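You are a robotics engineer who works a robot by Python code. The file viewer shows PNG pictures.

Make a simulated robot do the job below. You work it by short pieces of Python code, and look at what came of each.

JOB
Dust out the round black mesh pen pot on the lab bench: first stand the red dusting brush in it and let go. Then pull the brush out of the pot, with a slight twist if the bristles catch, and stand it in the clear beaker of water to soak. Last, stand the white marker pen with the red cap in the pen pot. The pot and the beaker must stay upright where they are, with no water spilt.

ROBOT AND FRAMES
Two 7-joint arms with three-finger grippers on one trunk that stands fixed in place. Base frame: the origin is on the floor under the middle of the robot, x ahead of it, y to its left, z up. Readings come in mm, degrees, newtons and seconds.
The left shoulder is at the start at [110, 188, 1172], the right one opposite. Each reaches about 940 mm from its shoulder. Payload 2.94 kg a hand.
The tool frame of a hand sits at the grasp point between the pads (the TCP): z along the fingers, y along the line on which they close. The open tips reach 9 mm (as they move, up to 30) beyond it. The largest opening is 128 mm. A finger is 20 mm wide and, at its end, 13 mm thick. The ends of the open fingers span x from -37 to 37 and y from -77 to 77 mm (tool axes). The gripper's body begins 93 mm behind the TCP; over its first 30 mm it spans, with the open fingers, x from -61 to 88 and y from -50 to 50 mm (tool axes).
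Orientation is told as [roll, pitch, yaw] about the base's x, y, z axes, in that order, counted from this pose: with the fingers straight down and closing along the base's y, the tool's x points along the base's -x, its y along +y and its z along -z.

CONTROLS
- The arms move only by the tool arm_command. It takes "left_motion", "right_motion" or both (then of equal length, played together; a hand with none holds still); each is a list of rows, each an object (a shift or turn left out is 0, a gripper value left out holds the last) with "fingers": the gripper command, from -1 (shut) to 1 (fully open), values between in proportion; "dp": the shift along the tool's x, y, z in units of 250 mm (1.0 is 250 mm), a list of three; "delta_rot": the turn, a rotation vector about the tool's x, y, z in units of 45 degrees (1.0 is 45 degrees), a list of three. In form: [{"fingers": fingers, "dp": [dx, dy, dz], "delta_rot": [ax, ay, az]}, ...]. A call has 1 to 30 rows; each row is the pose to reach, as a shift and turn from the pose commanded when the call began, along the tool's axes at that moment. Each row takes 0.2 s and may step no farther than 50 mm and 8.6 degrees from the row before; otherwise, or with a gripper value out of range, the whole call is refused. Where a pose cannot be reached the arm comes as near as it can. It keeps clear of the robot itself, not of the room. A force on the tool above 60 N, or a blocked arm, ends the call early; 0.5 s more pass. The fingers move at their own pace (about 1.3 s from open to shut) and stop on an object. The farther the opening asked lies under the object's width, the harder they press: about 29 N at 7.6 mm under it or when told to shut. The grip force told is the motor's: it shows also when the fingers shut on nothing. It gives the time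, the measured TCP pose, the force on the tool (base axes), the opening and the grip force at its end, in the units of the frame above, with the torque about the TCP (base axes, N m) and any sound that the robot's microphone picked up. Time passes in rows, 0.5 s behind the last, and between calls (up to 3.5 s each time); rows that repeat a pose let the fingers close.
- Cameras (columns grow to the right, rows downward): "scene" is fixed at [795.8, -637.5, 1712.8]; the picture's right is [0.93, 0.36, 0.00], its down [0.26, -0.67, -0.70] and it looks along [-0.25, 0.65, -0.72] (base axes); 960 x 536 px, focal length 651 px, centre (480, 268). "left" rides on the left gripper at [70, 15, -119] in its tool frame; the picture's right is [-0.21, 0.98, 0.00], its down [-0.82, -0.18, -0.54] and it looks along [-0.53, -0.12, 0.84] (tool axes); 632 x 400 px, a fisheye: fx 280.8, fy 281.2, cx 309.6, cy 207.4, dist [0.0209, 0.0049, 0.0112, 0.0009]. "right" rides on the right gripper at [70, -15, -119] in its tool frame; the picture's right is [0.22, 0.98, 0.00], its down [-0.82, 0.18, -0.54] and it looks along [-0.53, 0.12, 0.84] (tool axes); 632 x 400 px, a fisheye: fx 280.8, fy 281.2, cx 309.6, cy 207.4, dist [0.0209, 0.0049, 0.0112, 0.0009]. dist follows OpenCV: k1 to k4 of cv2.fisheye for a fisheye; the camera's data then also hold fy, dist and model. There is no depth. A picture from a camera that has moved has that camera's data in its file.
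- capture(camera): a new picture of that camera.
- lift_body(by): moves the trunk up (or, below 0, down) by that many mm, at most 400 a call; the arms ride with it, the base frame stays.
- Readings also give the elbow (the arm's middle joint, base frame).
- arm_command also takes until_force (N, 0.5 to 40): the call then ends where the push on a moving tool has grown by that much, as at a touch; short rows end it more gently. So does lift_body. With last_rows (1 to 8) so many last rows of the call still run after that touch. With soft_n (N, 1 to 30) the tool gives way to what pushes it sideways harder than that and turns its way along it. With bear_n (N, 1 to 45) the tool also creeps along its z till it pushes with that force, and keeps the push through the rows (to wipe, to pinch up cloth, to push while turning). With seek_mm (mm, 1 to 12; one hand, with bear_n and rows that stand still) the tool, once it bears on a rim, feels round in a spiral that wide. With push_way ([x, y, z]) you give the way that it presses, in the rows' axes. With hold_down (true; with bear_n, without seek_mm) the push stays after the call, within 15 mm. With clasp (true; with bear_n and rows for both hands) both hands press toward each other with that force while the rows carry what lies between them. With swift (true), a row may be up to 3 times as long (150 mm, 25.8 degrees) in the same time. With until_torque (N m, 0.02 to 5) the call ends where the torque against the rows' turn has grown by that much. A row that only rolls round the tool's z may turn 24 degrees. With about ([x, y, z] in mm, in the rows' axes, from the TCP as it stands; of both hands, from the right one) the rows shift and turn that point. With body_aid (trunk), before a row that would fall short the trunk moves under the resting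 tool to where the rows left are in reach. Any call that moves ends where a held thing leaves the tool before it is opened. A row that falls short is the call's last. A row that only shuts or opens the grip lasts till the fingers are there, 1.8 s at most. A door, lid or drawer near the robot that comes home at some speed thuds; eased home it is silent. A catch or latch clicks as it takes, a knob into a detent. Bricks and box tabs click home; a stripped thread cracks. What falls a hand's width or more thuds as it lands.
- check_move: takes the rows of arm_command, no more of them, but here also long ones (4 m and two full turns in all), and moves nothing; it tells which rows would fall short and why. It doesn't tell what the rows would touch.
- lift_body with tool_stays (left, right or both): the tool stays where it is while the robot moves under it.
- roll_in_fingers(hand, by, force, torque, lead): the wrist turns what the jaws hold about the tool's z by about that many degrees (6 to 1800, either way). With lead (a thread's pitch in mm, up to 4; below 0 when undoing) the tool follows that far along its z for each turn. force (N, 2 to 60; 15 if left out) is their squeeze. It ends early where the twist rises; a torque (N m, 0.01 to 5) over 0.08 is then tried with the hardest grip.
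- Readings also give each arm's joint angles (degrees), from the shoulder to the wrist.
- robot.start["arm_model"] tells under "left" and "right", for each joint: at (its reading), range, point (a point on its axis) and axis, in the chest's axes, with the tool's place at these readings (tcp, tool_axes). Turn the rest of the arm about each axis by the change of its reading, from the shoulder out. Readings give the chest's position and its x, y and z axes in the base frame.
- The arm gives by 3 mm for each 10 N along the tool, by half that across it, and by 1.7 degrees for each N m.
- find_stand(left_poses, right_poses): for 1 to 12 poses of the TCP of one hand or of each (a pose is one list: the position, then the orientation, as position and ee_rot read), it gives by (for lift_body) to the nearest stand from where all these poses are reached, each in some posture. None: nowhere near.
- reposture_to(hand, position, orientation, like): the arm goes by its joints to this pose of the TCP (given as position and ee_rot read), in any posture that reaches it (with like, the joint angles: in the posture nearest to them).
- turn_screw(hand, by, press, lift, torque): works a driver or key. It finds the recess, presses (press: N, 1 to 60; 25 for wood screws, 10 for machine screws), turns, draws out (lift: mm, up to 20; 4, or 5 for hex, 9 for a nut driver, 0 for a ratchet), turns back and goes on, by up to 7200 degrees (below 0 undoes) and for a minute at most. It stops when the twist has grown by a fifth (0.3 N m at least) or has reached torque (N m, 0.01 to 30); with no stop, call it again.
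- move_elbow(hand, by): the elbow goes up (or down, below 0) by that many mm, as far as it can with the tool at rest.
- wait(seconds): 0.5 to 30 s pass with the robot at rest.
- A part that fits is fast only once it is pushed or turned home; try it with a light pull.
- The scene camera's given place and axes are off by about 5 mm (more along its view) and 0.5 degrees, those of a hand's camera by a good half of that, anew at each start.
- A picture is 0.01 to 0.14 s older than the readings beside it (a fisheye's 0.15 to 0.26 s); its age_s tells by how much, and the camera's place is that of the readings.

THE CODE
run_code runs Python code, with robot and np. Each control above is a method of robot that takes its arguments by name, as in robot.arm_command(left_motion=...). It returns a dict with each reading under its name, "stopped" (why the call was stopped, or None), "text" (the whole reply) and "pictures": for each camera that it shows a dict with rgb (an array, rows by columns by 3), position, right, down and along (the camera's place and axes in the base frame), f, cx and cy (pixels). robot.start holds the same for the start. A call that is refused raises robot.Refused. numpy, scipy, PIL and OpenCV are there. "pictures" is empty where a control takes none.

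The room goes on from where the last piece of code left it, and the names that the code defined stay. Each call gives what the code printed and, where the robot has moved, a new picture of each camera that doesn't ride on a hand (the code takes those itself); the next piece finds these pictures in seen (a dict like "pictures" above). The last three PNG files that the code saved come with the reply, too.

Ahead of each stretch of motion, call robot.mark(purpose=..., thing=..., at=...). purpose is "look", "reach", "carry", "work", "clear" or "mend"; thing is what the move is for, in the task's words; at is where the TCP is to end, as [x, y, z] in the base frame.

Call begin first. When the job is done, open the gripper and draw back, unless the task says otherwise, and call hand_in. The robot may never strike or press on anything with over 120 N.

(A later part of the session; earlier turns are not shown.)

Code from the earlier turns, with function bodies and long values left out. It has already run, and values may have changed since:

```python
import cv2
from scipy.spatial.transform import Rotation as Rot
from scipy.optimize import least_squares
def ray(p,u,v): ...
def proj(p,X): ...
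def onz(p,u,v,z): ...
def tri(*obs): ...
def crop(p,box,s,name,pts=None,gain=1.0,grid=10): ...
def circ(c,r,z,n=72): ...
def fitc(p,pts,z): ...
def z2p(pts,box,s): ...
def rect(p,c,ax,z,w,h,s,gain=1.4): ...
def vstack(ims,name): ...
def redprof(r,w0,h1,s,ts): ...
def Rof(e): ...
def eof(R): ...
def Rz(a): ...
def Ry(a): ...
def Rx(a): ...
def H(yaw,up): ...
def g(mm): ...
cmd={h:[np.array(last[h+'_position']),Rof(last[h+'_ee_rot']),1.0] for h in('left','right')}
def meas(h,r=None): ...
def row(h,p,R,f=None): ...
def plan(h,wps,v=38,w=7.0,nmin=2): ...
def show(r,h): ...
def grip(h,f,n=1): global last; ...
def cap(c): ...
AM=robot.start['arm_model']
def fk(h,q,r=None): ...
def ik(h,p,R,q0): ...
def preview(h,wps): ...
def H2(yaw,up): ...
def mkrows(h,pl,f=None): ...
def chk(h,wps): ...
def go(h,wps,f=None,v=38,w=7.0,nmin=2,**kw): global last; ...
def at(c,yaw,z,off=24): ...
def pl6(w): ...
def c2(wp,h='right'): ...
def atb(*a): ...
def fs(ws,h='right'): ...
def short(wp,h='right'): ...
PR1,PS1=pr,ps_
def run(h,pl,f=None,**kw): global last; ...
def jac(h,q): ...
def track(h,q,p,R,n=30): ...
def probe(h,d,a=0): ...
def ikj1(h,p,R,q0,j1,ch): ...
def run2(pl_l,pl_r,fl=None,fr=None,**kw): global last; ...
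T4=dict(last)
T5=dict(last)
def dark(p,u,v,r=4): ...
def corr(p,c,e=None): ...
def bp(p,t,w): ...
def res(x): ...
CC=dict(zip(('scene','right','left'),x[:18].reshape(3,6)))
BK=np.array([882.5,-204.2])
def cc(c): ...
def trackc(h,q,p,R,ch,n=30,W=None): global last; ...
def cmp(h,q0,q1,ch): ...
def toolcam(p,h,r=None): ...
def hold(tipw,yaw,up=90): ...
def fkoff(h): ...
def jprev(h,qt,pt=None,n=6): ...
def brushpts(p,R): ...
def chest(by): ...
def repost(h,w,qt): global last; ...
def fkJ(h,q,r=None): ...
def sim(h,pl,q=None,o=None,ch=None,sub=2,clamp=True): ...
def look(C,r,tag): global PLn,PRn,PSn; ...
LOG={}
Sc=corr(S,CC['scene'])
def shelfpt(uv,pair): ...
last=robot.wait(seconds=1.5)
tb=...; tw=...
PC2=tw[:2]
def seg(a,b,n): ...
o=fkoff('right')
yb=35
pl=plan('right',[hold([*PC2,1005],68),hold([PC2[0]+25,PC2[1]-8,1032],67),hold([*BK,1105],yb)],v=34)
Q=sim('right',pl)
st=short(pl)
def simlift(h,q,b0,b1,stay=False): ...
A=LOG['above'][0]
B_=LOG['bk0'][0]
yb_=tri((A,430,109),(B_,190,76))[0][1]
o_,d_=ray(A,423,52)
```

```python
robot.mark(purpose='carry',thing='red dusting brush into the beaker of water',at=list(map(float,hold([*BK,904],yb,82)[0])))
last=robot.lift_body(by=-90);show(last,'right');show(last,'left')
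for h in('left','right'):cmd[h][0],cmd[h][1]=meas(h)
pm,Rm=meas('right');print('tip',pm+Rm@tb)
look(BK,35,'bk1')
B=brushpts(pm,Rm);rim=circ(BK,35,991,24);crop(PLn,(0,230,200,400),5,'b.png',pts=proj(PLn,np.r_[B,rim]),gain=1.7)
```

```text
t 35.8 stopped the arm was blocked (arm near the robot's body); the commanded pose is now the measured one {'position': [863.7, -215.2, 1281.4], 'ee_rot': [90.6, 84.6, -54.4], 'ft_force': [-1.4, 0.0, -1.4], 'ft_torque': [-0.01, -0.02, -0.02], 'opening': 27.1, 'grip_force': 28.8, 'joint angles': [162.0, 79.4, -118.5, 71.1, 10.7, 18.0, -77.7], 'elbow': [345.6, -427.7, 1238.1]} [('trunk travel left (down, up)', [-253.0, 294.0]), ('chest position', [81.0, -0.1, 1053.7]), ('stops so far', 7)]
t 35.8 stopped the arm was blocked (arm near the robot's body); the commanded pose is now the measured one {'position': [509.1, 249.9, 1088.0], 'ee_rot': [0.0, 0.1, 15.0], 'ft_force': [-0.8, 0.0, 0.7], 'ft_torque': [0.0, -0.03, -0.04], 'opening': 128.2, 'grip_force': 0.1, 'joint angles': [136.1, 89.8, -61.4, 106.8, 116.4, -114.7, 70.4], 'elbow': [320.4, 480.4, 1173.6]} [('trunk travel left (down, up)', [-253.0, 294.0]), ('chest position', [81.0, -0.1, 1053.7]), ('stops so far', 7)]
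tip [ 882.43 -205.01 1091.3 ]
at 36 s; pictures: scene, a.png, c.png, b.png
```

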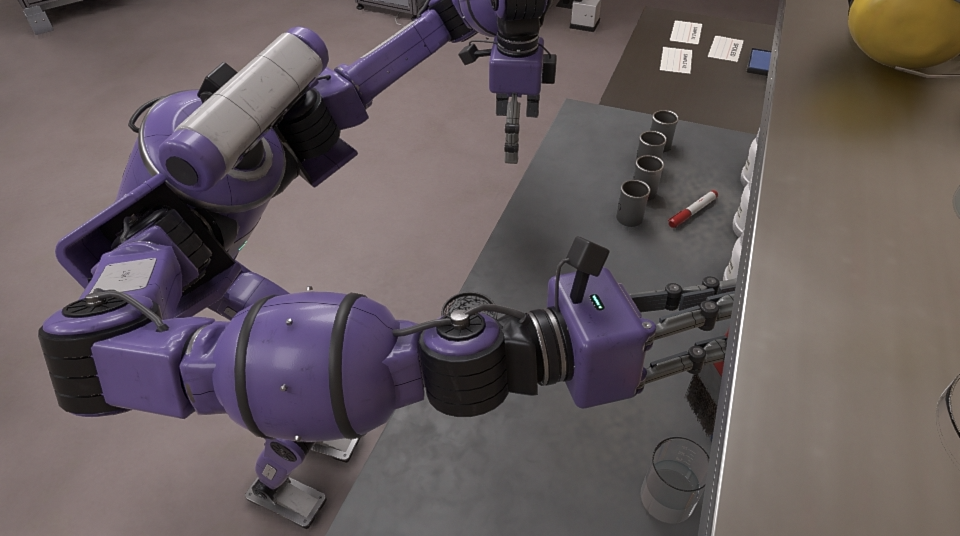

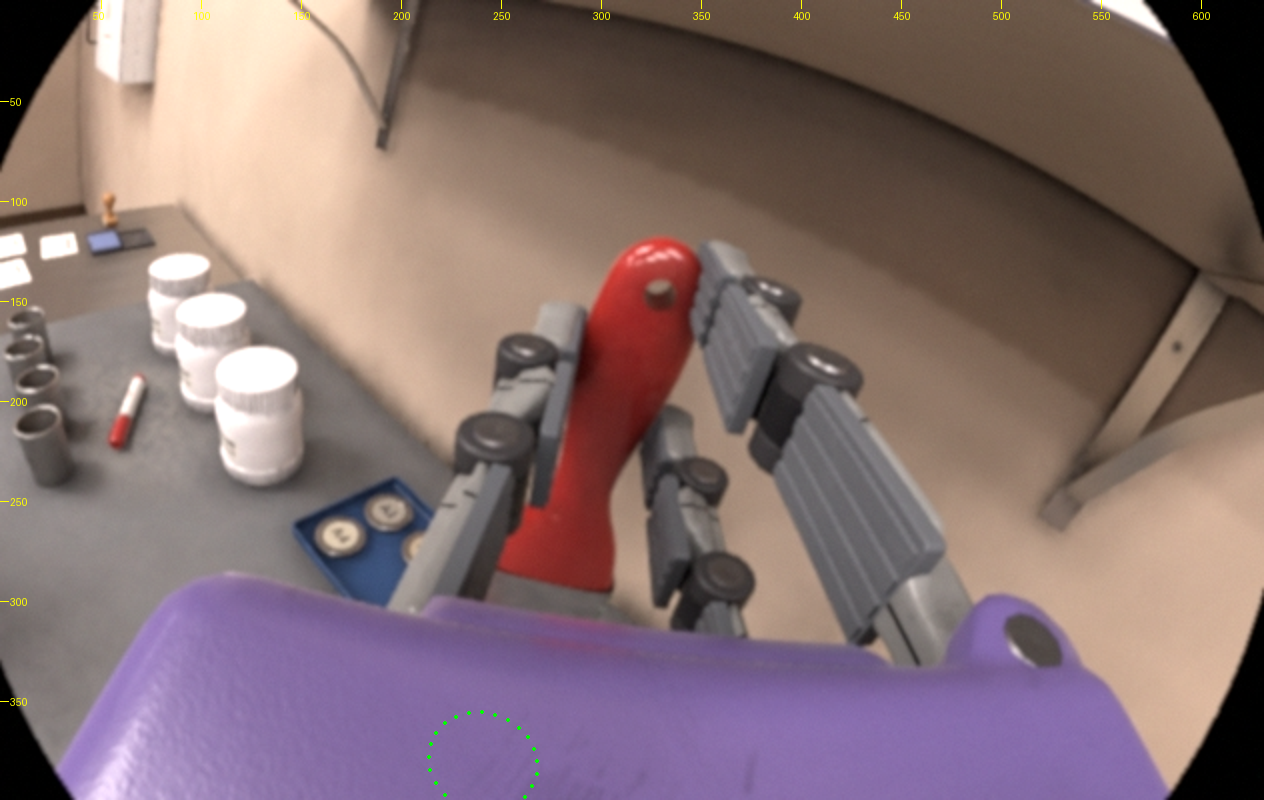

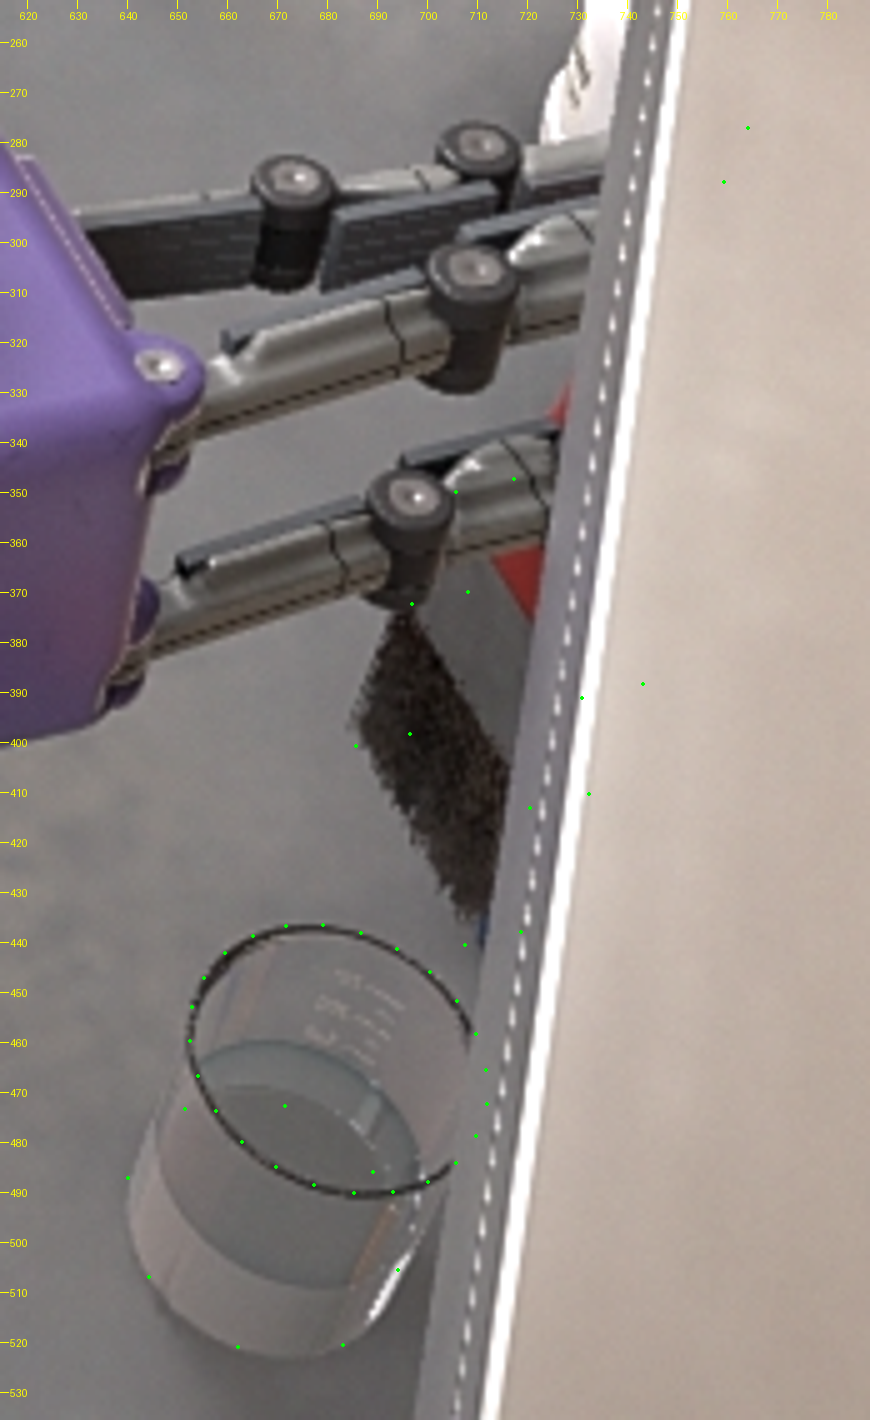

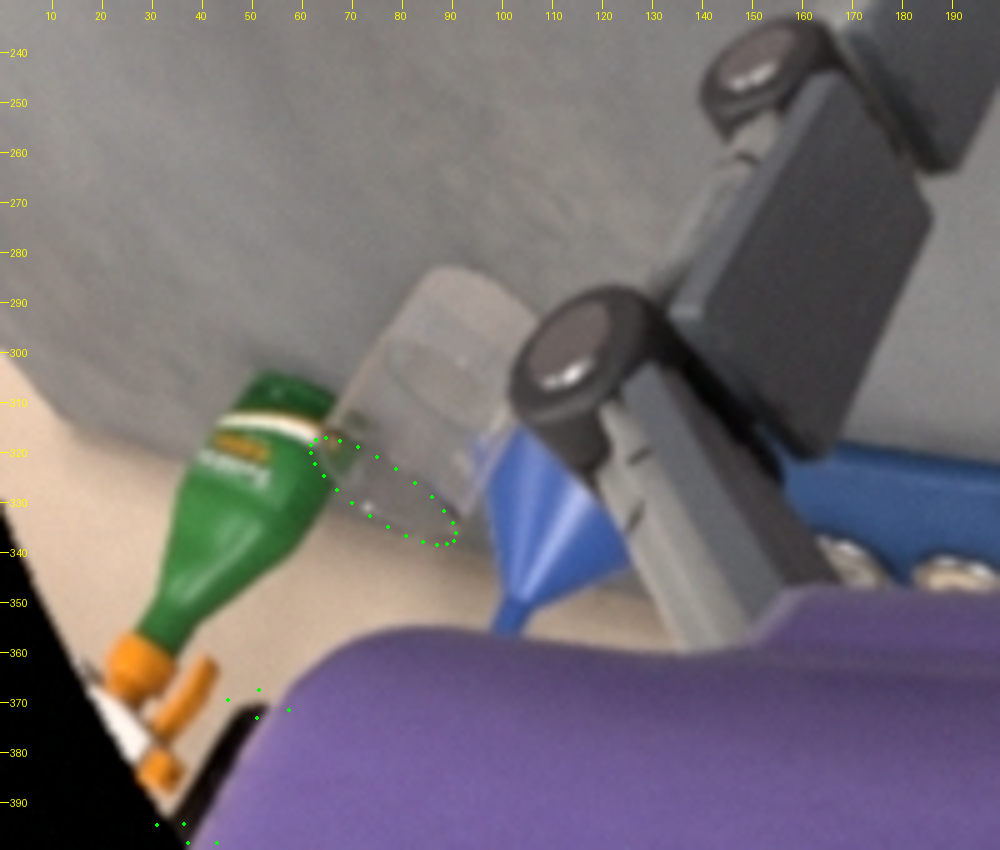

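```python
for q0,hint in [([145.8,87.6,-73.1,107.6,-56.2,112.9,-104.4],-10),([165.0,66.3,-138.8,75.5,-46.2,81.5,32.8],-30),([161.5,75.8,-129.4,87.5,-59.2,76.8,42.0],-10),([160.6,75.5,-131.1,88.6,-59.4,73.8,42.0],0),([160.8,103.5,-92.8,111.5,-71.7,62.2,9.4],-40),([160.7,103.5,-92.6,111.5,-71.7,62.1,9.5],-10),([170.6,112.9,-115.6,128.6,-5.5,17.9,-69.3],30),([169.1,112.2,-133,132.3,32.3,17.3,-121.2],40),([168.1,112.0,-134.7,132.5,37.1,18.2,-127.9],50),([162,78.9,-119.2,69.9,11.5,19.1,-77.9],-10)]:
    a,b,_=fk('right',np.array(q0));sg=1 if hint>0 else -1
    Q=np.r_[[q0],sim('right',[(a,b@Rz(t)) for t in range(10*sg,hint+11*sg,10*sg)],q0,np.zeros(3),clamp=False)];print(hint,Q[-2][:3].round(1),Q[-1][:3].round(1))
print(last['text'][-420:])
p0,Rc=cmd['right'][:2]
for dz in (10,20,30,40,60,80,100,130,190):
    print(dz,short([(p0-[0,0,dz],Rc)]),sim('right',seg((p0,Rc),(p0-[0,0,dz],Rc),6))[-1].round(1))
for d in ([-20,0,0],[-60,0,0],[0,40,0],[0,0,-40]): probe('left',d)
o=fkoff('right')
for yb_ in (28,35,42):
  for up in (90,82,76):
    for z in (1010,904):
      w=hold([*BK,z],yb_,up);print(yb_,up,z,[ikj1('right',w[0]-o,w[1],np.array([0,78,-130,75,50,25,-115.]),j,last)[0].round() for j in(161,168)])
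```

```text
-10 [144.9  87.5 -71.9] [144.   87.4 -70.8]
-30 [ 162.6   68.1 -133.6] [ 161.8   68.6 -132. ]
-10 [ 160.7   76.2 -128.1] [ 159.9   76.5 -126.8]
0 [ 160.6   75.5 -131.1] [ 159.8   75.9 -129.8]
-40 [160.  103.5 -91.9] [159.8 103.5 -91.7]
-10 [160.5 103.5 -92.4] [160.3 103.5 -92.2]
30 [ 168.   112.9 -113. ] [ 167.2  112.8 -112.1]
40 [ 166.3  112.1 -130.1] [ 165.6  112.1 -129.5]
50 [ 165.1  111.9 -131.7] [ 164.5  111.9 -131.1]
-10 [ 160.7   79.3 -116.9] [ 159.4   79.6 -114.6]
 27.1
right_grip_force: 28.8
right_joint angles: [162.0, 79.4, -118.5, 71.1, 10.7, 18.0, -77.7]
right_elbow: [345.6, -427.7, 1238.1]
trunk travel left (down, up): [-253.0, 294.0]
chest position: [81.0, -0.1, 1053.7]
chest axes: [[0.8012, -0.0002, -0.5985], [0.0, 1.0, -0.0003], [0.5985, 0.0002, 0.8012]]
stops so far: 7
stopped: the arm was blocked (arm near the robot's body); the commanded pose is now the measured one
10 OK every row is in reach [ 160.4   80.1 -117.    72.3   11.1   17.1  -79.4]
20 OK every row is in reach [ 158.7   80.8 -115.5   73.4   11.6   16.4  -80.9]
30 OK every row is in reach [ 156.9   81.4 -113.9   74.4   12.2   15.7  -82.5]
40 OK every row is in reach [ 154.9   82.  -112.1   75.4   12.8   15.   -84.1]
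60 row 1 (row 1:  body; short by 7.0 mm and 0.0 degrees [ 150.7   83.  -108.3   77.1   14.1   13.7  -87.5]
80 row 1 (row 1:  body; short by 27.0 mm and 0.0 degrees [ 146.    83.8 -104.1   78.7   15.5   12.6  -91. ]
100 row 1 (row 1:  body; short by 56.0 mm and 0.0 degrees [140.9  84.5 -99.5  80.1  17.1  11.6 -94.6]
130 row 1 (row 1:  body; short by 85.0 mm and 0.0 degrees [ 132.7   84.9  -92.    81.7   19.5   10.4 -100.2]
190 row 1 (row 1:  body; short by 143.0 mm and 0.0 degrees [ 115.6   84.1  -76.6   83.5   23.6    9.  -111. ]
left [-20.   0.   0.] 0 OK every row is in reach len 20 [ 136.   92.  -61.  111.  119. -114.   72.]
left [-60.   0.   0.] 0 OK every row is in reach len 60 [ 137.   96.  -59.  117.  123. -114.   76.]
left [ 0. 40.  0.] 0 OK every row is in reach len 40 [ 135.   95.  -61.  105.  115. -115.   64.]
left [  0.   0. -40.] 0 OK every row is in reach len 40 [ 132.   92.  -63.  112.  115. -109.   70.]
28 90 1010 [array([ 161.,   82., -125.,   84.,   91.,    7., -158.]), array([ 168.,   79., -137.,   84.,   94.,   12., -157.])]
28 90 904 [array([ 161.,   76., -143.,   88.,  111.,   27., -174.]), array([ 168.,   68., -159.,   88.,  114.,   36., -167.])]
28 82 1010 [array([ 161.,   76., -123.,   76.,  -11.,    8.,  -55.]), array([ 168.,   73., -137.,   76.,   36.,    9.,  -95.])]
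28 82 904 [array([ 161.,   72., -141.,   82.,   97.,   16., -158.]), array([ 168.,   64., -158.,   82.,  103.,   26., -152.])]
28 76 1010 [array([ 161.,   71., -124.,   68.,  -24.,   16.,  -39.]), array([ 168.,   67., -139.,   68.,   11.,   15.,  -65.])]
28 76 904 [array([ 161.,   68., -141.,   76.,   67.,   11., -124.]), array([ 168.,   58., -161.,   75.,   89.,   23., -132.])]
35 90 1010 [array([ 161.,   80., -128.,   78.,   52.,   18., -119.]), array([ 168.,   76., -141.,   78.,   67.,   23., -127.])]
35 90 904 [array([ 161.,   74., -148.,   82.,   90.,   33., -151.]), array([ 168.,   60., -171.,   82.,  105.,   49., -148.])]
35 82 1010 [array([ 161.,   74., -127.,   70.,   18.,   19.,  -82.]), array([ 168.,   70., -142.,   70.,   42.,   22.,  -99.])]
35 82 904 [array([ 161.,   70., -146.,   76.,   74.,   25., -133.]), array([ 168.,   57., -170.,   76.,   95.,   40., -135.])]
35 76 1010 [array([ 161.,   69., -128.,   62.,    4.,   24.,  -65.]), array([ 168.,   64., -147.,   62.,   32.,   27.,  -83.])]
35 76 904 [array([ 161.,   65., -147.,   70.,   58.,   23., -113.]), array([ 168.,   47., -180.,   71.,   94.,   43., -123.])]
42 90 1010 [array([ 161.,   77., -134.,   70.,   48.,   31., -111.]), array([ 168.,   71., -150.,   70.,   64.,   38., -118.])]
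42 90 904 [array([ 161.,   68., -157.,   75.,   83.,   46., -138.]), array([ 168.,   55., -180.,   78.,  102.,   59., -139.])]
42 82 1010 [array([ 161.,   71., -133.,   62.,   29.,   32.,  -90.]), array([ 168.,   65., -153.,   62.,   52.,   38., -102.])]
42 82 904 [array([ 161.,   65., -155.,   69.,   70.,   39., -124.]), array([ 168.,   51., -180.,   73.,   94.,   52., -128.])]
42 76 1010 [array([ 161.,   65., -136.,   55.,   21.,   36.,  -79.]), array([ 168.,   56., -162.,   54.,   54.,   44.,  -93.])]
42 76 904 [array([ 161.,   60., -157.,   64.,   62.,   38., -111.]), array([ 168.,   48., -180.,   69.,   87.,   48., -120.])]
at 36 s; pictures: scene
```

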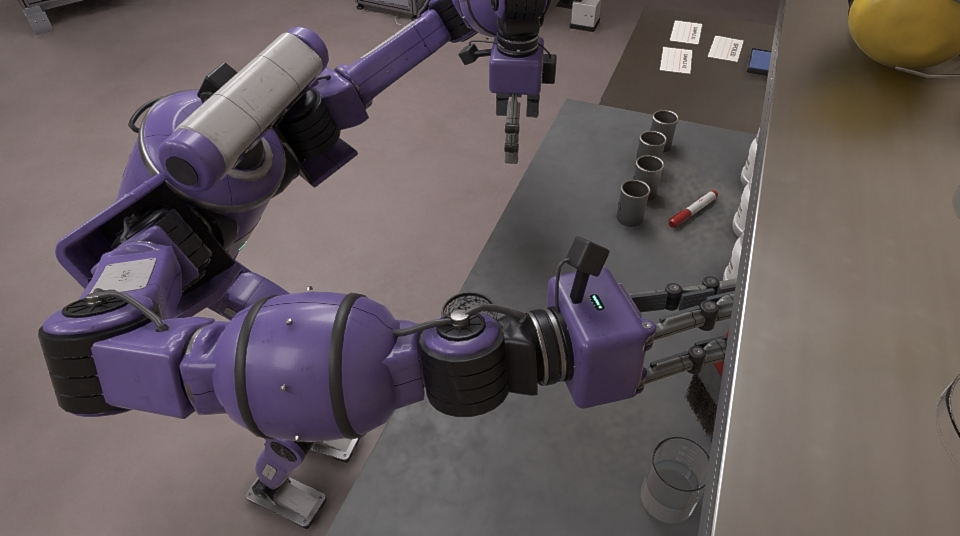

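```python
def elbow_to(j1=169):
    global last
    q=np.array(last['right_joint angles']);a,b,pts=fk('right',q);q2,e=ikj1('right',a,b,q,j1,last);dz=fk('right',q2)[2][3][2]-pts[3][2];print(q2.round(),dz)
    last=robot.move_elbow(hand='right',by=float(max(10,round(dz))));show(last,'right')
robot.mark(purpose='mend',thing='right arm blocked over the beaker',at=list(map(float,cmd['right'][0])))
elbow_to(169.5)
if last['right_joint angles'][0]>165:
    robot.mark(purpose='carry',thing='red dusting brush into the beaker of water',at=list(map(float,hold([*BK,904],yb,82)[0])))
    last=robot.lift_body(by=-83);show(last,'right');show(last,'left')
for h in('left','right'):cmd[h][0],cmd[h][1]=meas(h)
pm,Rm=meas('right');print('tip',pm+Rm@tb)
look(BK,35,'bk2')
B=brushpts(pm,Rm);rim=circ(BK,35,991,24);crop(PLn,(0,230,200,400),5,'b.png',pts=proj(PLn,np.r_[B,rim]),gain=1.7)
```

```text
[ 170.   76. -132.   71.   32.   20.  -93.] 24.023361371957435
t 36.9 stopped None {'position': [866.1, -215.8, 1281.4], 'ee_rot': [90.1, 85.0, -54.8], 'ft_force': [-0.6, -0.1, -1.1], 'ft_torque': [0.0, 0.0, 0.01], 'opening': 27.1, 'grip_force': 28.9, 'joint angles': [168.1, 77.1, -129.5, 70.7, 27.8, 19.6, -90.1], 'elbow': [339.8, -418.5, 1255.4]} [('trunk travel left (down, up)', [-253.0, 294.0]), ('chest position', [83.4, 0.6, 1053.5]), ('stops so far', 7)]
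t 38.5 stopped None {'position': [865.6, -216.1, 1200.9], 'ee_rot': [89.5, 84.9, -55.5], 'ft_force': [-0.8, -0.1, -1.0], 'ft_torque': [-0.03, 0.0, -0.01], 'opening': 27.1, 'grip_force': 29.2, 'joint angles': [166.2, 84.6, -112.1, 76.9, -13.0, 16.1, -58.3], 'elbow': [353.8, -449.5, 1131.3]} [('trunk travel left (down, up)', [-170.0, 377.0]), ('chest position', [106.3, -0.7, 965.8]), ('stops so far', 7), ('the left hand was carried 18.0 mm aside', '')]
t 38.5 stopped None {'position': [530.7, 249.9, 977.6], 'ee_rot': [1.0, 3.5, 15.0], 'ft_force': [0.0, -0.9, -0.5], 'ft_torque': [-0.01, 0.0, -0.02], 'opening': 128.2, 'grip_force': 0.1, 'joint angles': [137.8, 90.5, -61.1, 107.3, 117.1, -115.3, 71.0], 'elbow': [347.3, 479.7, 1073.8]} [('trunk travel left (down, up)', [-170.0, 377.0]), ('chest position', [106.3, -0.7, 965.8]), ('stops so far', 7), ('the left hand was carried 18.0 mm aside', '')]
tip [ 883.49 -205.29 1010.76]
at 38 s; pictures: scene, a.png, c.png, b.png
```

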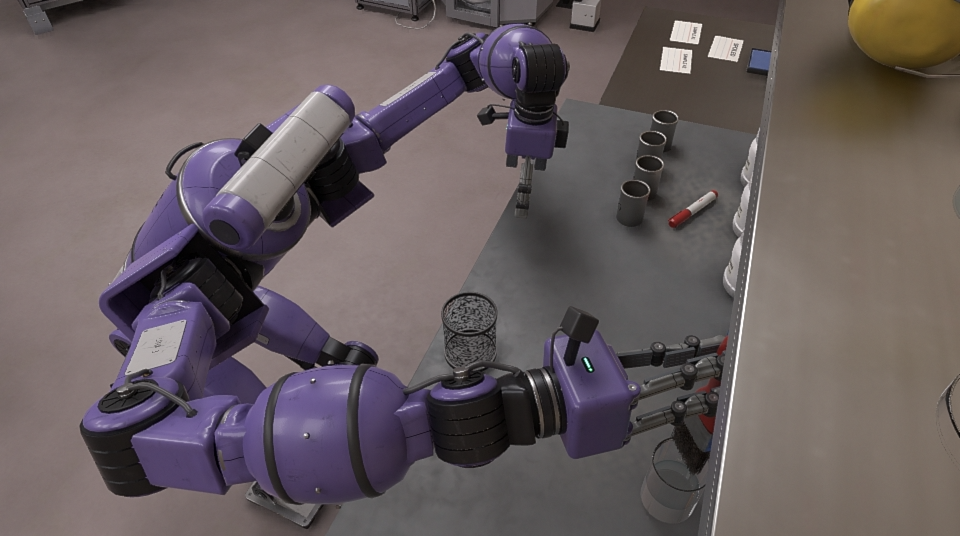

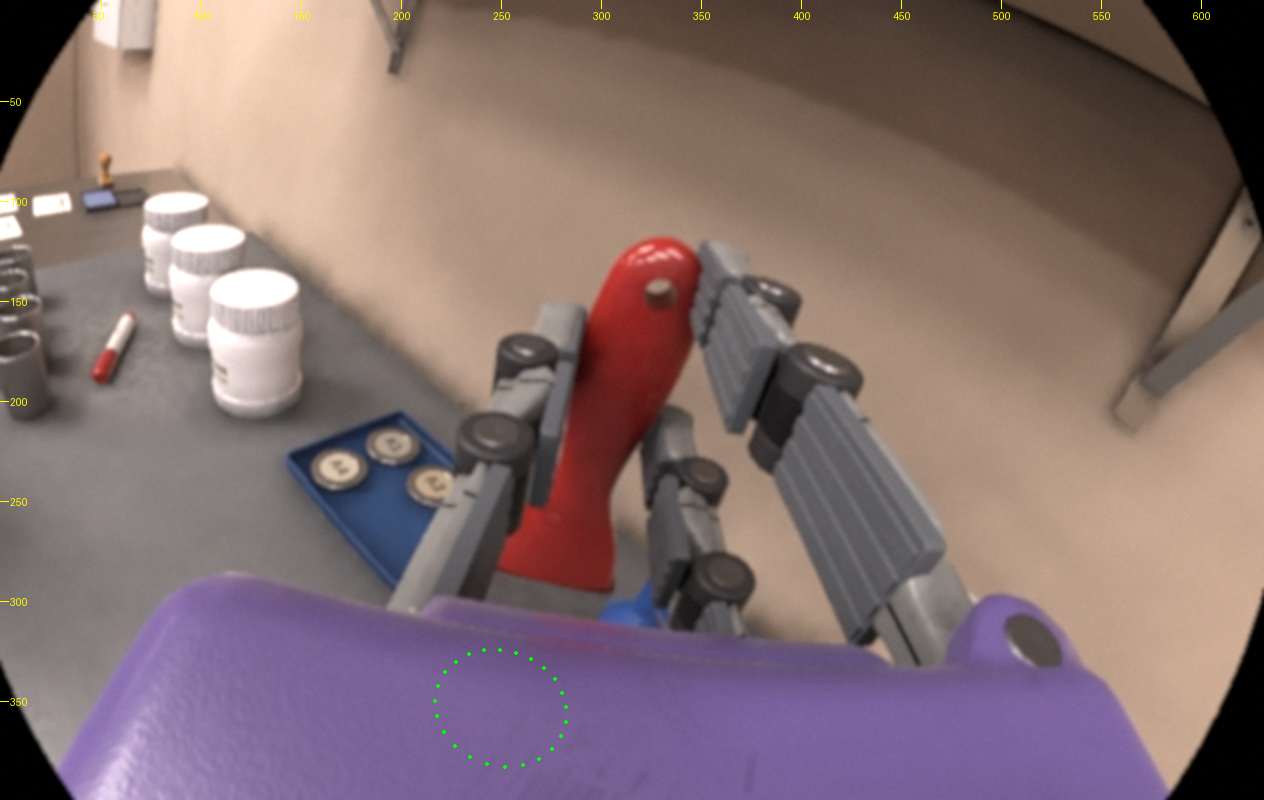

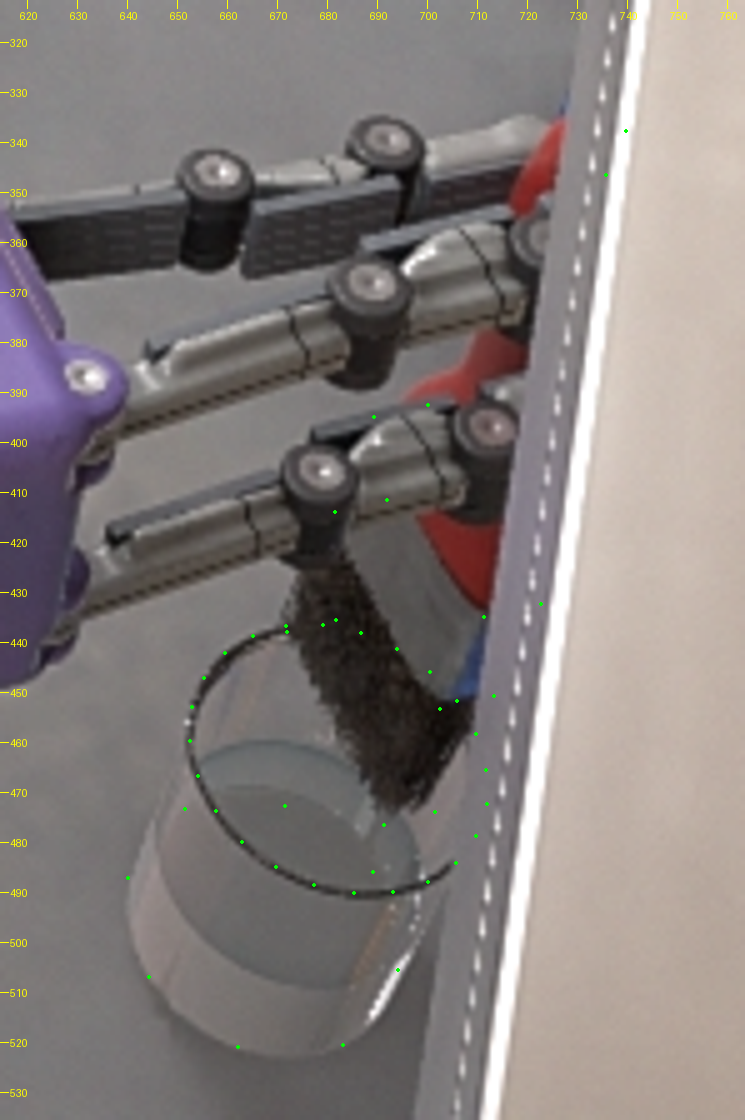

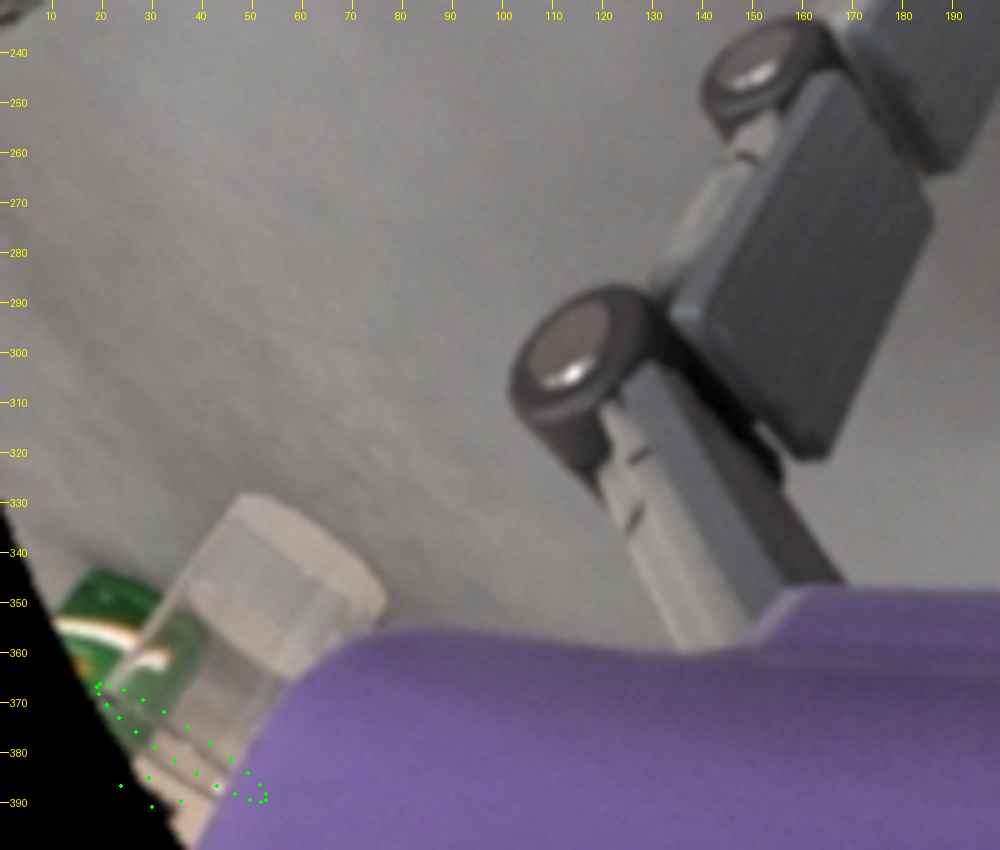

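```python
BC=np.array([882.5,-206.7])
def ins(z,lean,back,ye):
    s=np.clip((1010-z)/106,0,1.1);y=yb+(ye-yb)*s;d=np.array([np.cos(np.radians(y)),np.sin(np.radians(y))])
    return hold([*(BC-d*back*min(s,1)),z],y,90-lean*min(s,1))
for lean,back in((8,1),(10,4),(12,7),(14,10)):
    for ye in (28,35,42):
        pl=[ins(z,lean,back,ye) for z in(1004,990,970,950,930,916,904)];Q=sim('right',pl);print(lean,back,ye,Q[:,0].round(1),Q[-1].round())
```

```text
8 1 28 [166.4 167.  167.9 168.8 169.5 169.5 169.5] [ 170.   81. -127.   84.  -25.    4.  -42.]
8 1 35 [165.8 165.  163.8 162.4 161.  160.  159.2] [ 159.   83. -114.   79.  -13.   14.  -60.]
8 1 42 [165.3 163.2 160.3 157.6 155.  153.3 152. ] [ 152.   82. -105.   73.   -8.   25.  -69.]
10 4 28 [166.6 167.6 169.  169.5 169.5 169.5 169.5] [ 170.   80. -127.   83.  -37.    6.  -30.]
10 4 35 [166.  165.5 164.8 164.  163.1 162.4 161.8] [ 162.   81. -117.   78.  -14.   16.  -58.]
10 4 42 [165.4 163.7 161.3 159.1 157.  155.5 154.3] [ 154.   81. -108.   71.   -9.   27.  -66.]
12 7 28 [166.8 168.1 169.5 169.5 169.5 169.5 169.5] [ 170.   79. -127.   81.  -41.    9.  -25.]
12 7 35 [166.2 166.1 165.8 165.4 164.8 164.3 163.8] [ 164.   80. -120.   76.  -15.   18.  -55.]
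12 7 42 [165.6 164.2 162.3 160.4 158.7 157.4 156.4] [ 156.   80. -110.   70.  -11.   28.  -64.]
14 10 28 [166.9 168.6 169.5 169.5 169.5 169.5 169.5] [ 169.   78. -126.   79.  -42.   12.  -23.]
14 10 35 [166.3 166.5 166.7 166.5 166.2 165.9 165.5] [ 165.   78. -122.   74.  -16.   20.  -53.]
14 10 42 [165.7 164.7 163.2 161.7 160.1 159.1 158.1] [ 158.   78. -113.   68.  -12.   30.  -62.]
at 38 s; pictures: none, as the robot has not moved
```

```python
zs=[1007,1002,997,992,987,980,972,964,956,948,940,932,925,919,914,911,909,907.5,906,904.5,903,901.5,900,898.5]
pl=[ins(z,10,4,33) for z in zs];print(short(pl),sim('right',pl)[:,0].round(1))
robot.mark(purpose='carry',thing='red dusting brush into the beaker of water',at=list(map(float,ins(904,10,4,33)[0])))
r=run('right',pl,-1.0,until_force=2.5)
pm,Rm=meas('right');print('tip',pm+Rm@tb)
look(BK,35,'bk3')
B=brushpts(pm,Rm);rim=circ(BK,35,991,24);crop(PLn,(0,290,120,400),7,'b.png',pts=proj(PLn,np.r_[B,rim]),gain=1.7)
```

```text
OK every row is in reach [166.2 166.2 166.1 166.1 166.1 166.  166.  165.9 165.7 165.6 165.5 165.3 165.1 165.  164.9 164.8 164.7 164.7 164.6 164.6 164.4 164.2 164.  163.8]
t 44.4 stopped stopped in row 22 (right hand): the force on the tool changed by as much as was asked; the commanded pose now lies on the row's line, as far along as the tool got {'position': [889.7, -200.1, 1092.5], 'ee_rot': [25.8, 78.8, -120.5], 'ft_force': [-0.1, -0.1, 1.2], 'ft_torque': [-0.03, 0.05, 0.03], 'opening': 27.1, 'grip_force': 29.2, 'joint angles': [162.2, 81.4, -117.5, 78.7, -19.0, 13.7, -52.0], 'elbow': [370.3, -435.1, 1123.4]} [("right joints allow a turn about the tool's z of", [240.0, -10.0]), ('trunk travel left (down, up)', [-170.0, 377.0]), ('chest position', [106.2, 0.4, 966.7]), ('stops so far', 7), ('stopped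 in row 22 (right hand)', "the force on the tool changed by as much as was asked; the commanded pose now lies on the row's line, as far along as the tool got")]
tip [ 879.64 -207.69  901.63]
at 44 s; pictures: scene, a.png, c.png, b.png
```

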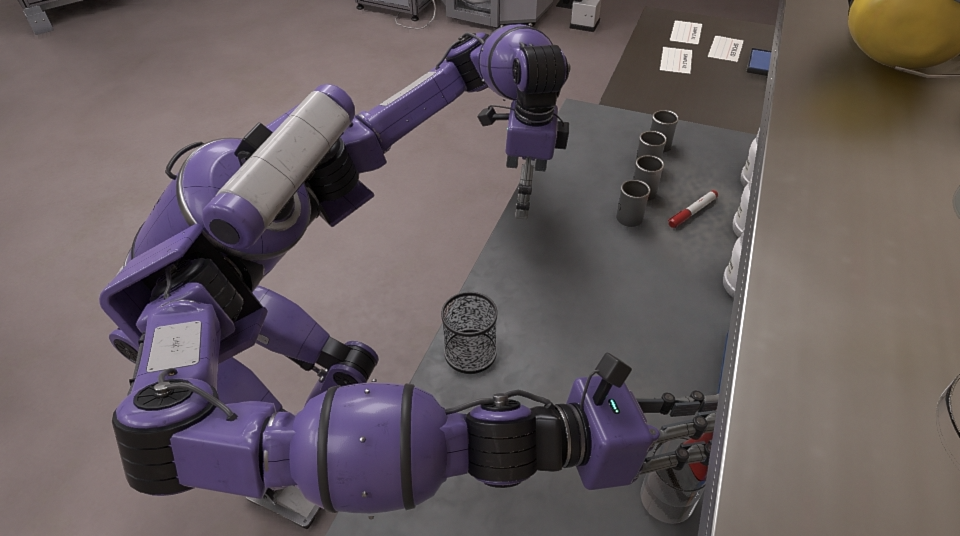

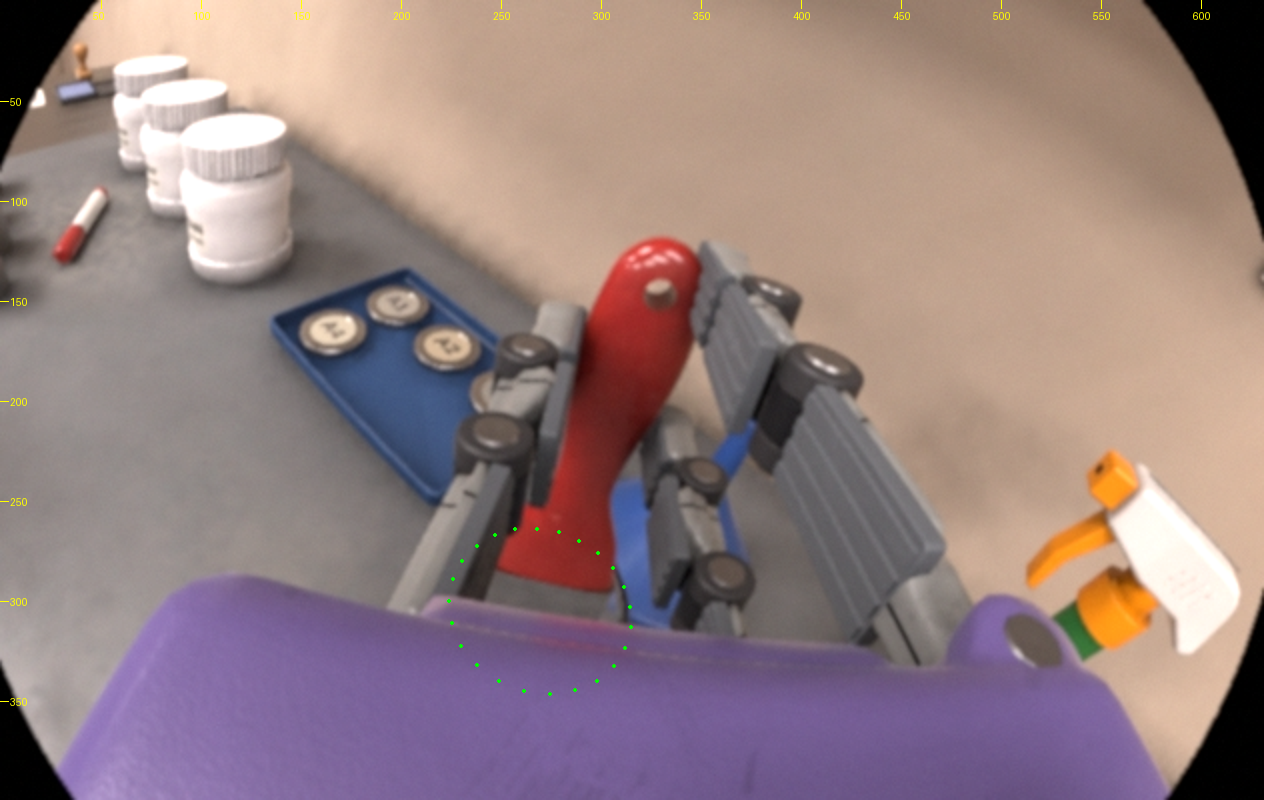

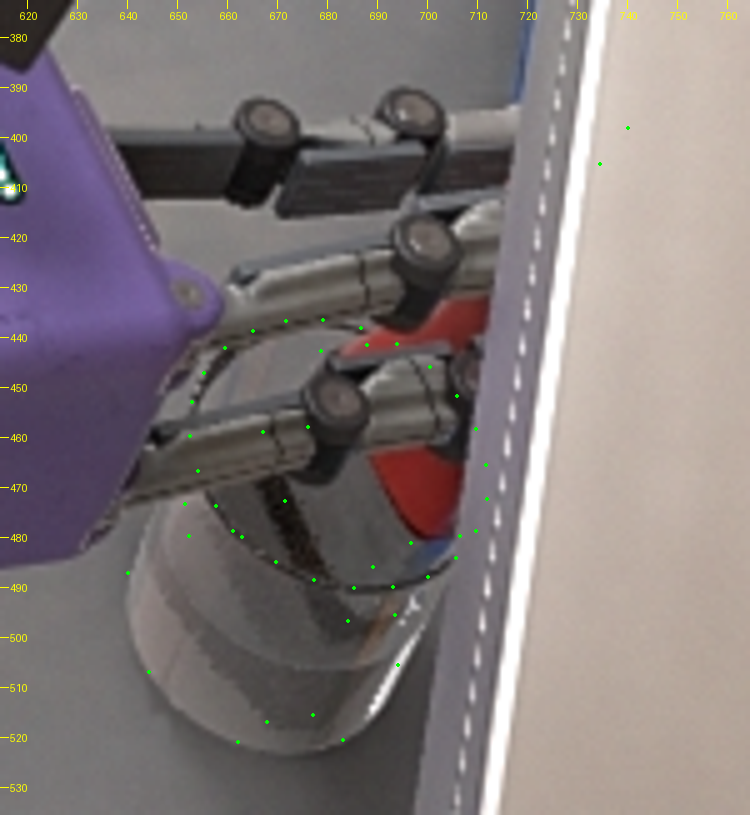

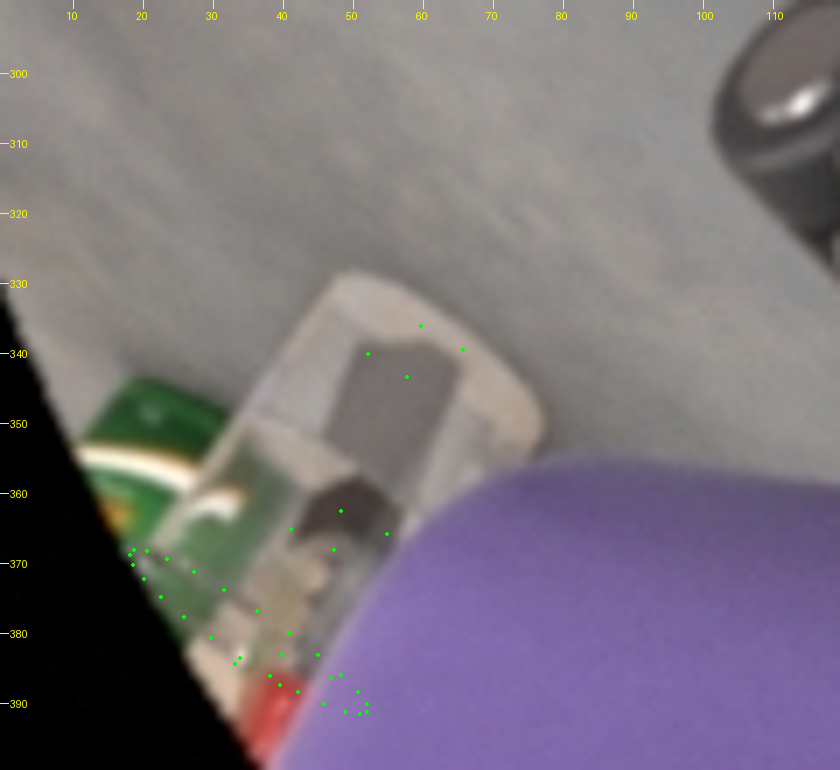

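```python
print(last['chest axes'])
CH=np.array([[0,61.7,1160.2,31.07],[-103,79.8,1064,36.25],[-197,106.2,966.5,np.degrees(np.arcsin(last['chest axes'][2][0]))]])
def chest(by):
    x_,z_,a=[np.polyval(np.polyfit(CH[:,0],CH[:,i],2),by) for i in(1,2,3)];a=np.radians(a)
    return {'chest position':[x_,0,z_],'chest axes':[[np.cos(a),0,-np.sin(a)],[0,1,0],[np.sin(a),0,np.cos(a)]]}
mk0=onz(Sc,671.8,222.8,909);mk1=onz(Sc,714,192.5,909);md=(mk1-mk0)/np.linalg.norm(mk1-mk0);myaw=np.degrees(np.arctan2(md[1],md[0]));print(mk0,mk1,np.linalg.norm(mk1-mk0),myaw)
Rk=LOG['bk3'][0];print(onz(Rk,30.5,127,909),onz(Rk,50.5,96,909))
def mgrasp(t,roll,zc=23.5):
    R=H(myaw,0)@Rx(roll);return (mk0+md*t-R@[0,0,zc],R)
print(mgrasp(30,10)[1][:,2])
def ikall(h,w,q0,ch,ub1=143):
    rg=np.array(AM[h]['range']);rg[0,1]=ub1;rg[5]=[-113,113]
    def f(q):
        a,b,_,_=fkJ(h,q,ch);return np.r_[a-w[0],5*np.degrees(cv2.Rodrigues(b.T@w[1])[0].ravel()),0.02*(q-q0)]
    s=least_squares(f,q0,bounds=(rg[:,0],rg[:,1]));return s.x,np.linalg.norm(s.fun[:6])
for by in (-197,-150,-100,-50,0):
    for roll in (0,6,12):
        qq,e=ikall('left',mgrasp(28,roll),np.array([130,55,-75,30,90,-100,60.]),chest(by));print(by,roll,qq.round(),round(e,1))
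```

```text
[[0.7505, 0.0, -0.6609], [0.0, 1.0, 0.0], [0.6609, 0.0, 0.7505]]
[797.62 322.93 909.  ] [859.12 440.67 909.  ] 132.83677431209043 62.41922375920525
[800.38 330.86 909.  ] [864.33 450.5  909.  ]
[ 0.15 -0.08 -0.98]
-197 0 [ 143.   50.  -75.   11.   84. -107.   55.] 0.3
-197 6 [ 136.   63.  -64.   37.   84. -106.   68.] 0.0
-197 12 [136.  70. -69.  49.  93. -98.  73.] 0.0
-150 0 [ 136.   48.  -77.   10.   88. -102.   55.] 1.0
-150 6 [131.  62. -72.  37.  91. -98.  68.] 0.0
-150 12 [128.  69. -70.  49.  94. -93.  72.] 0.0
-100 0 [129.  47. -78.  10.  91. -98.  55.] 3.5
-100 6 [124.  59. -73.  35.  92. -93.  66.] 0.0
-100 12 [121.  66. -70.  47.  95. -87.  71.] 0.0
-50 0 [122.  45. -79.  10.  93. -93.  55.] 7.1
-50 6 [118.  56. -73.  31.  93. -89.  64.] 0.0
-50 12 [115.  63. -71.  45.  95. -83.  70.] 0.0
0 0 [116.  43. -79.  10.  95. -88.  55.] 11.4
0 6 [113.  51. -73.  25.  93. -85.  61.] 0.0
0 12 [109.  60. -71.  41.  95. -79.  68.] 0.0
at 44 s; pictures: none, as the robot has not moved
```

```python
cmd['right'][0],cmd['right'][1]=ins(902,10,4,33)
p0,Rc=cmd['right'][:2]
park=(np.array([690,-370,1120.]),H2(62,78))
pl=plan('right',[(p0-Rc[:,2]*70,Rc),park],v=32);Q=sim('right',pl);print(Q.round());st=short(pl);print(st)
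robot.mark(purpose='clear',thing='red dusting brush standing in the beaker',at=list(map(float,park[0])))
grip('right',g(80),1)
if st.startswith('OK') and Q[:,0].min()>162: run('right',pl,g(80))
PRn=cc('right');crop(PRn,(0,0,632,400),2,'a.png',gain=1.3,grid=50)
```

```text
[[ 164.   83. -120.   81.  -20.   13.  -51.]
 [ 170.   87. -123.   85.  -24.   13.  -48.]
 [ 169.   92. -119.   89.  -38.   16.  -36.]
 [ 169.   97. -117.   92.  -41.   19.  -35.]
 [ 169.  102. -114.   93.  -37.   25.  -40.]
 [ 168.  105. -111.   91.  -31.   33.  -48.]
 [ 167.  107. -110.   87.  -23.   42.  -56.]
 [ 167.  107. -109.   81.  -17.   54.  -62.]
 [ 166.  106. -110.   73.  -12.   67.  -67.]
 [ 165.  105. -110.   70.  -10.   71.  -69.]]
OK every row is in reach
t 45.5 stopped None {'position': [889.8, -200.1, 1092.1], 'ee_rot': [26.0, 78.8, -120.7], 'ft_force': [0.4, -0.8, -0.4], 'mean force': [0.22, 0.06, 0.14], 'ft_torque': [0.0, 0.01, 0.0], 'opening': 80.0, 'grip_force': 0.1, 'joint angles': [163.0, 81.3, -118.6, 79.1, -19.4, 12.8, -51.3], 'elbow': [371.7, -437.9, 1128.6]} [("right joints allow a turn about the tool's z of", [240.0, -10.0]), ('trunk travel left (down, up)', [-170.0, 377.0]), ('chest position', [106.3, 0.4, 966.7]), ('stops so far', 7)]
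t 47.3 stopped stopped in row 8 (right hand): the arm was blocked (arm near the robot's body); the commanded pose is now the measured one {'position': [763.0, -296.3, 1113.2], 'ee_rot': [20.1, 78.4, -120.3], 'ft_force': [-0.4, 0.8, 0.0], 'ft_torque': [-0.01, -0.02, -0.01], 'opening': 80.0, 'grip_force': 0.0, 'joint angles': [161.2, 104.8, -103.8, 91.9, -34.7, 31.4, -44.1], 'elbow': [268.2, -516.9, 1074.8]} [("right joints allow a turn about the tool's z of", [220.0, -20.0]), ('trunk travel left (down, up)', [-170.0, 377.0]), ('chest position', [106.2, 0.1, 966.4]), ('stops so far', 8), ('stopped in row 8 (right hand)', "the arm was blocked (arm near the robot's body); the commanded pose is now the measured one")]
at 47 s; pictures: scene, a.png
```

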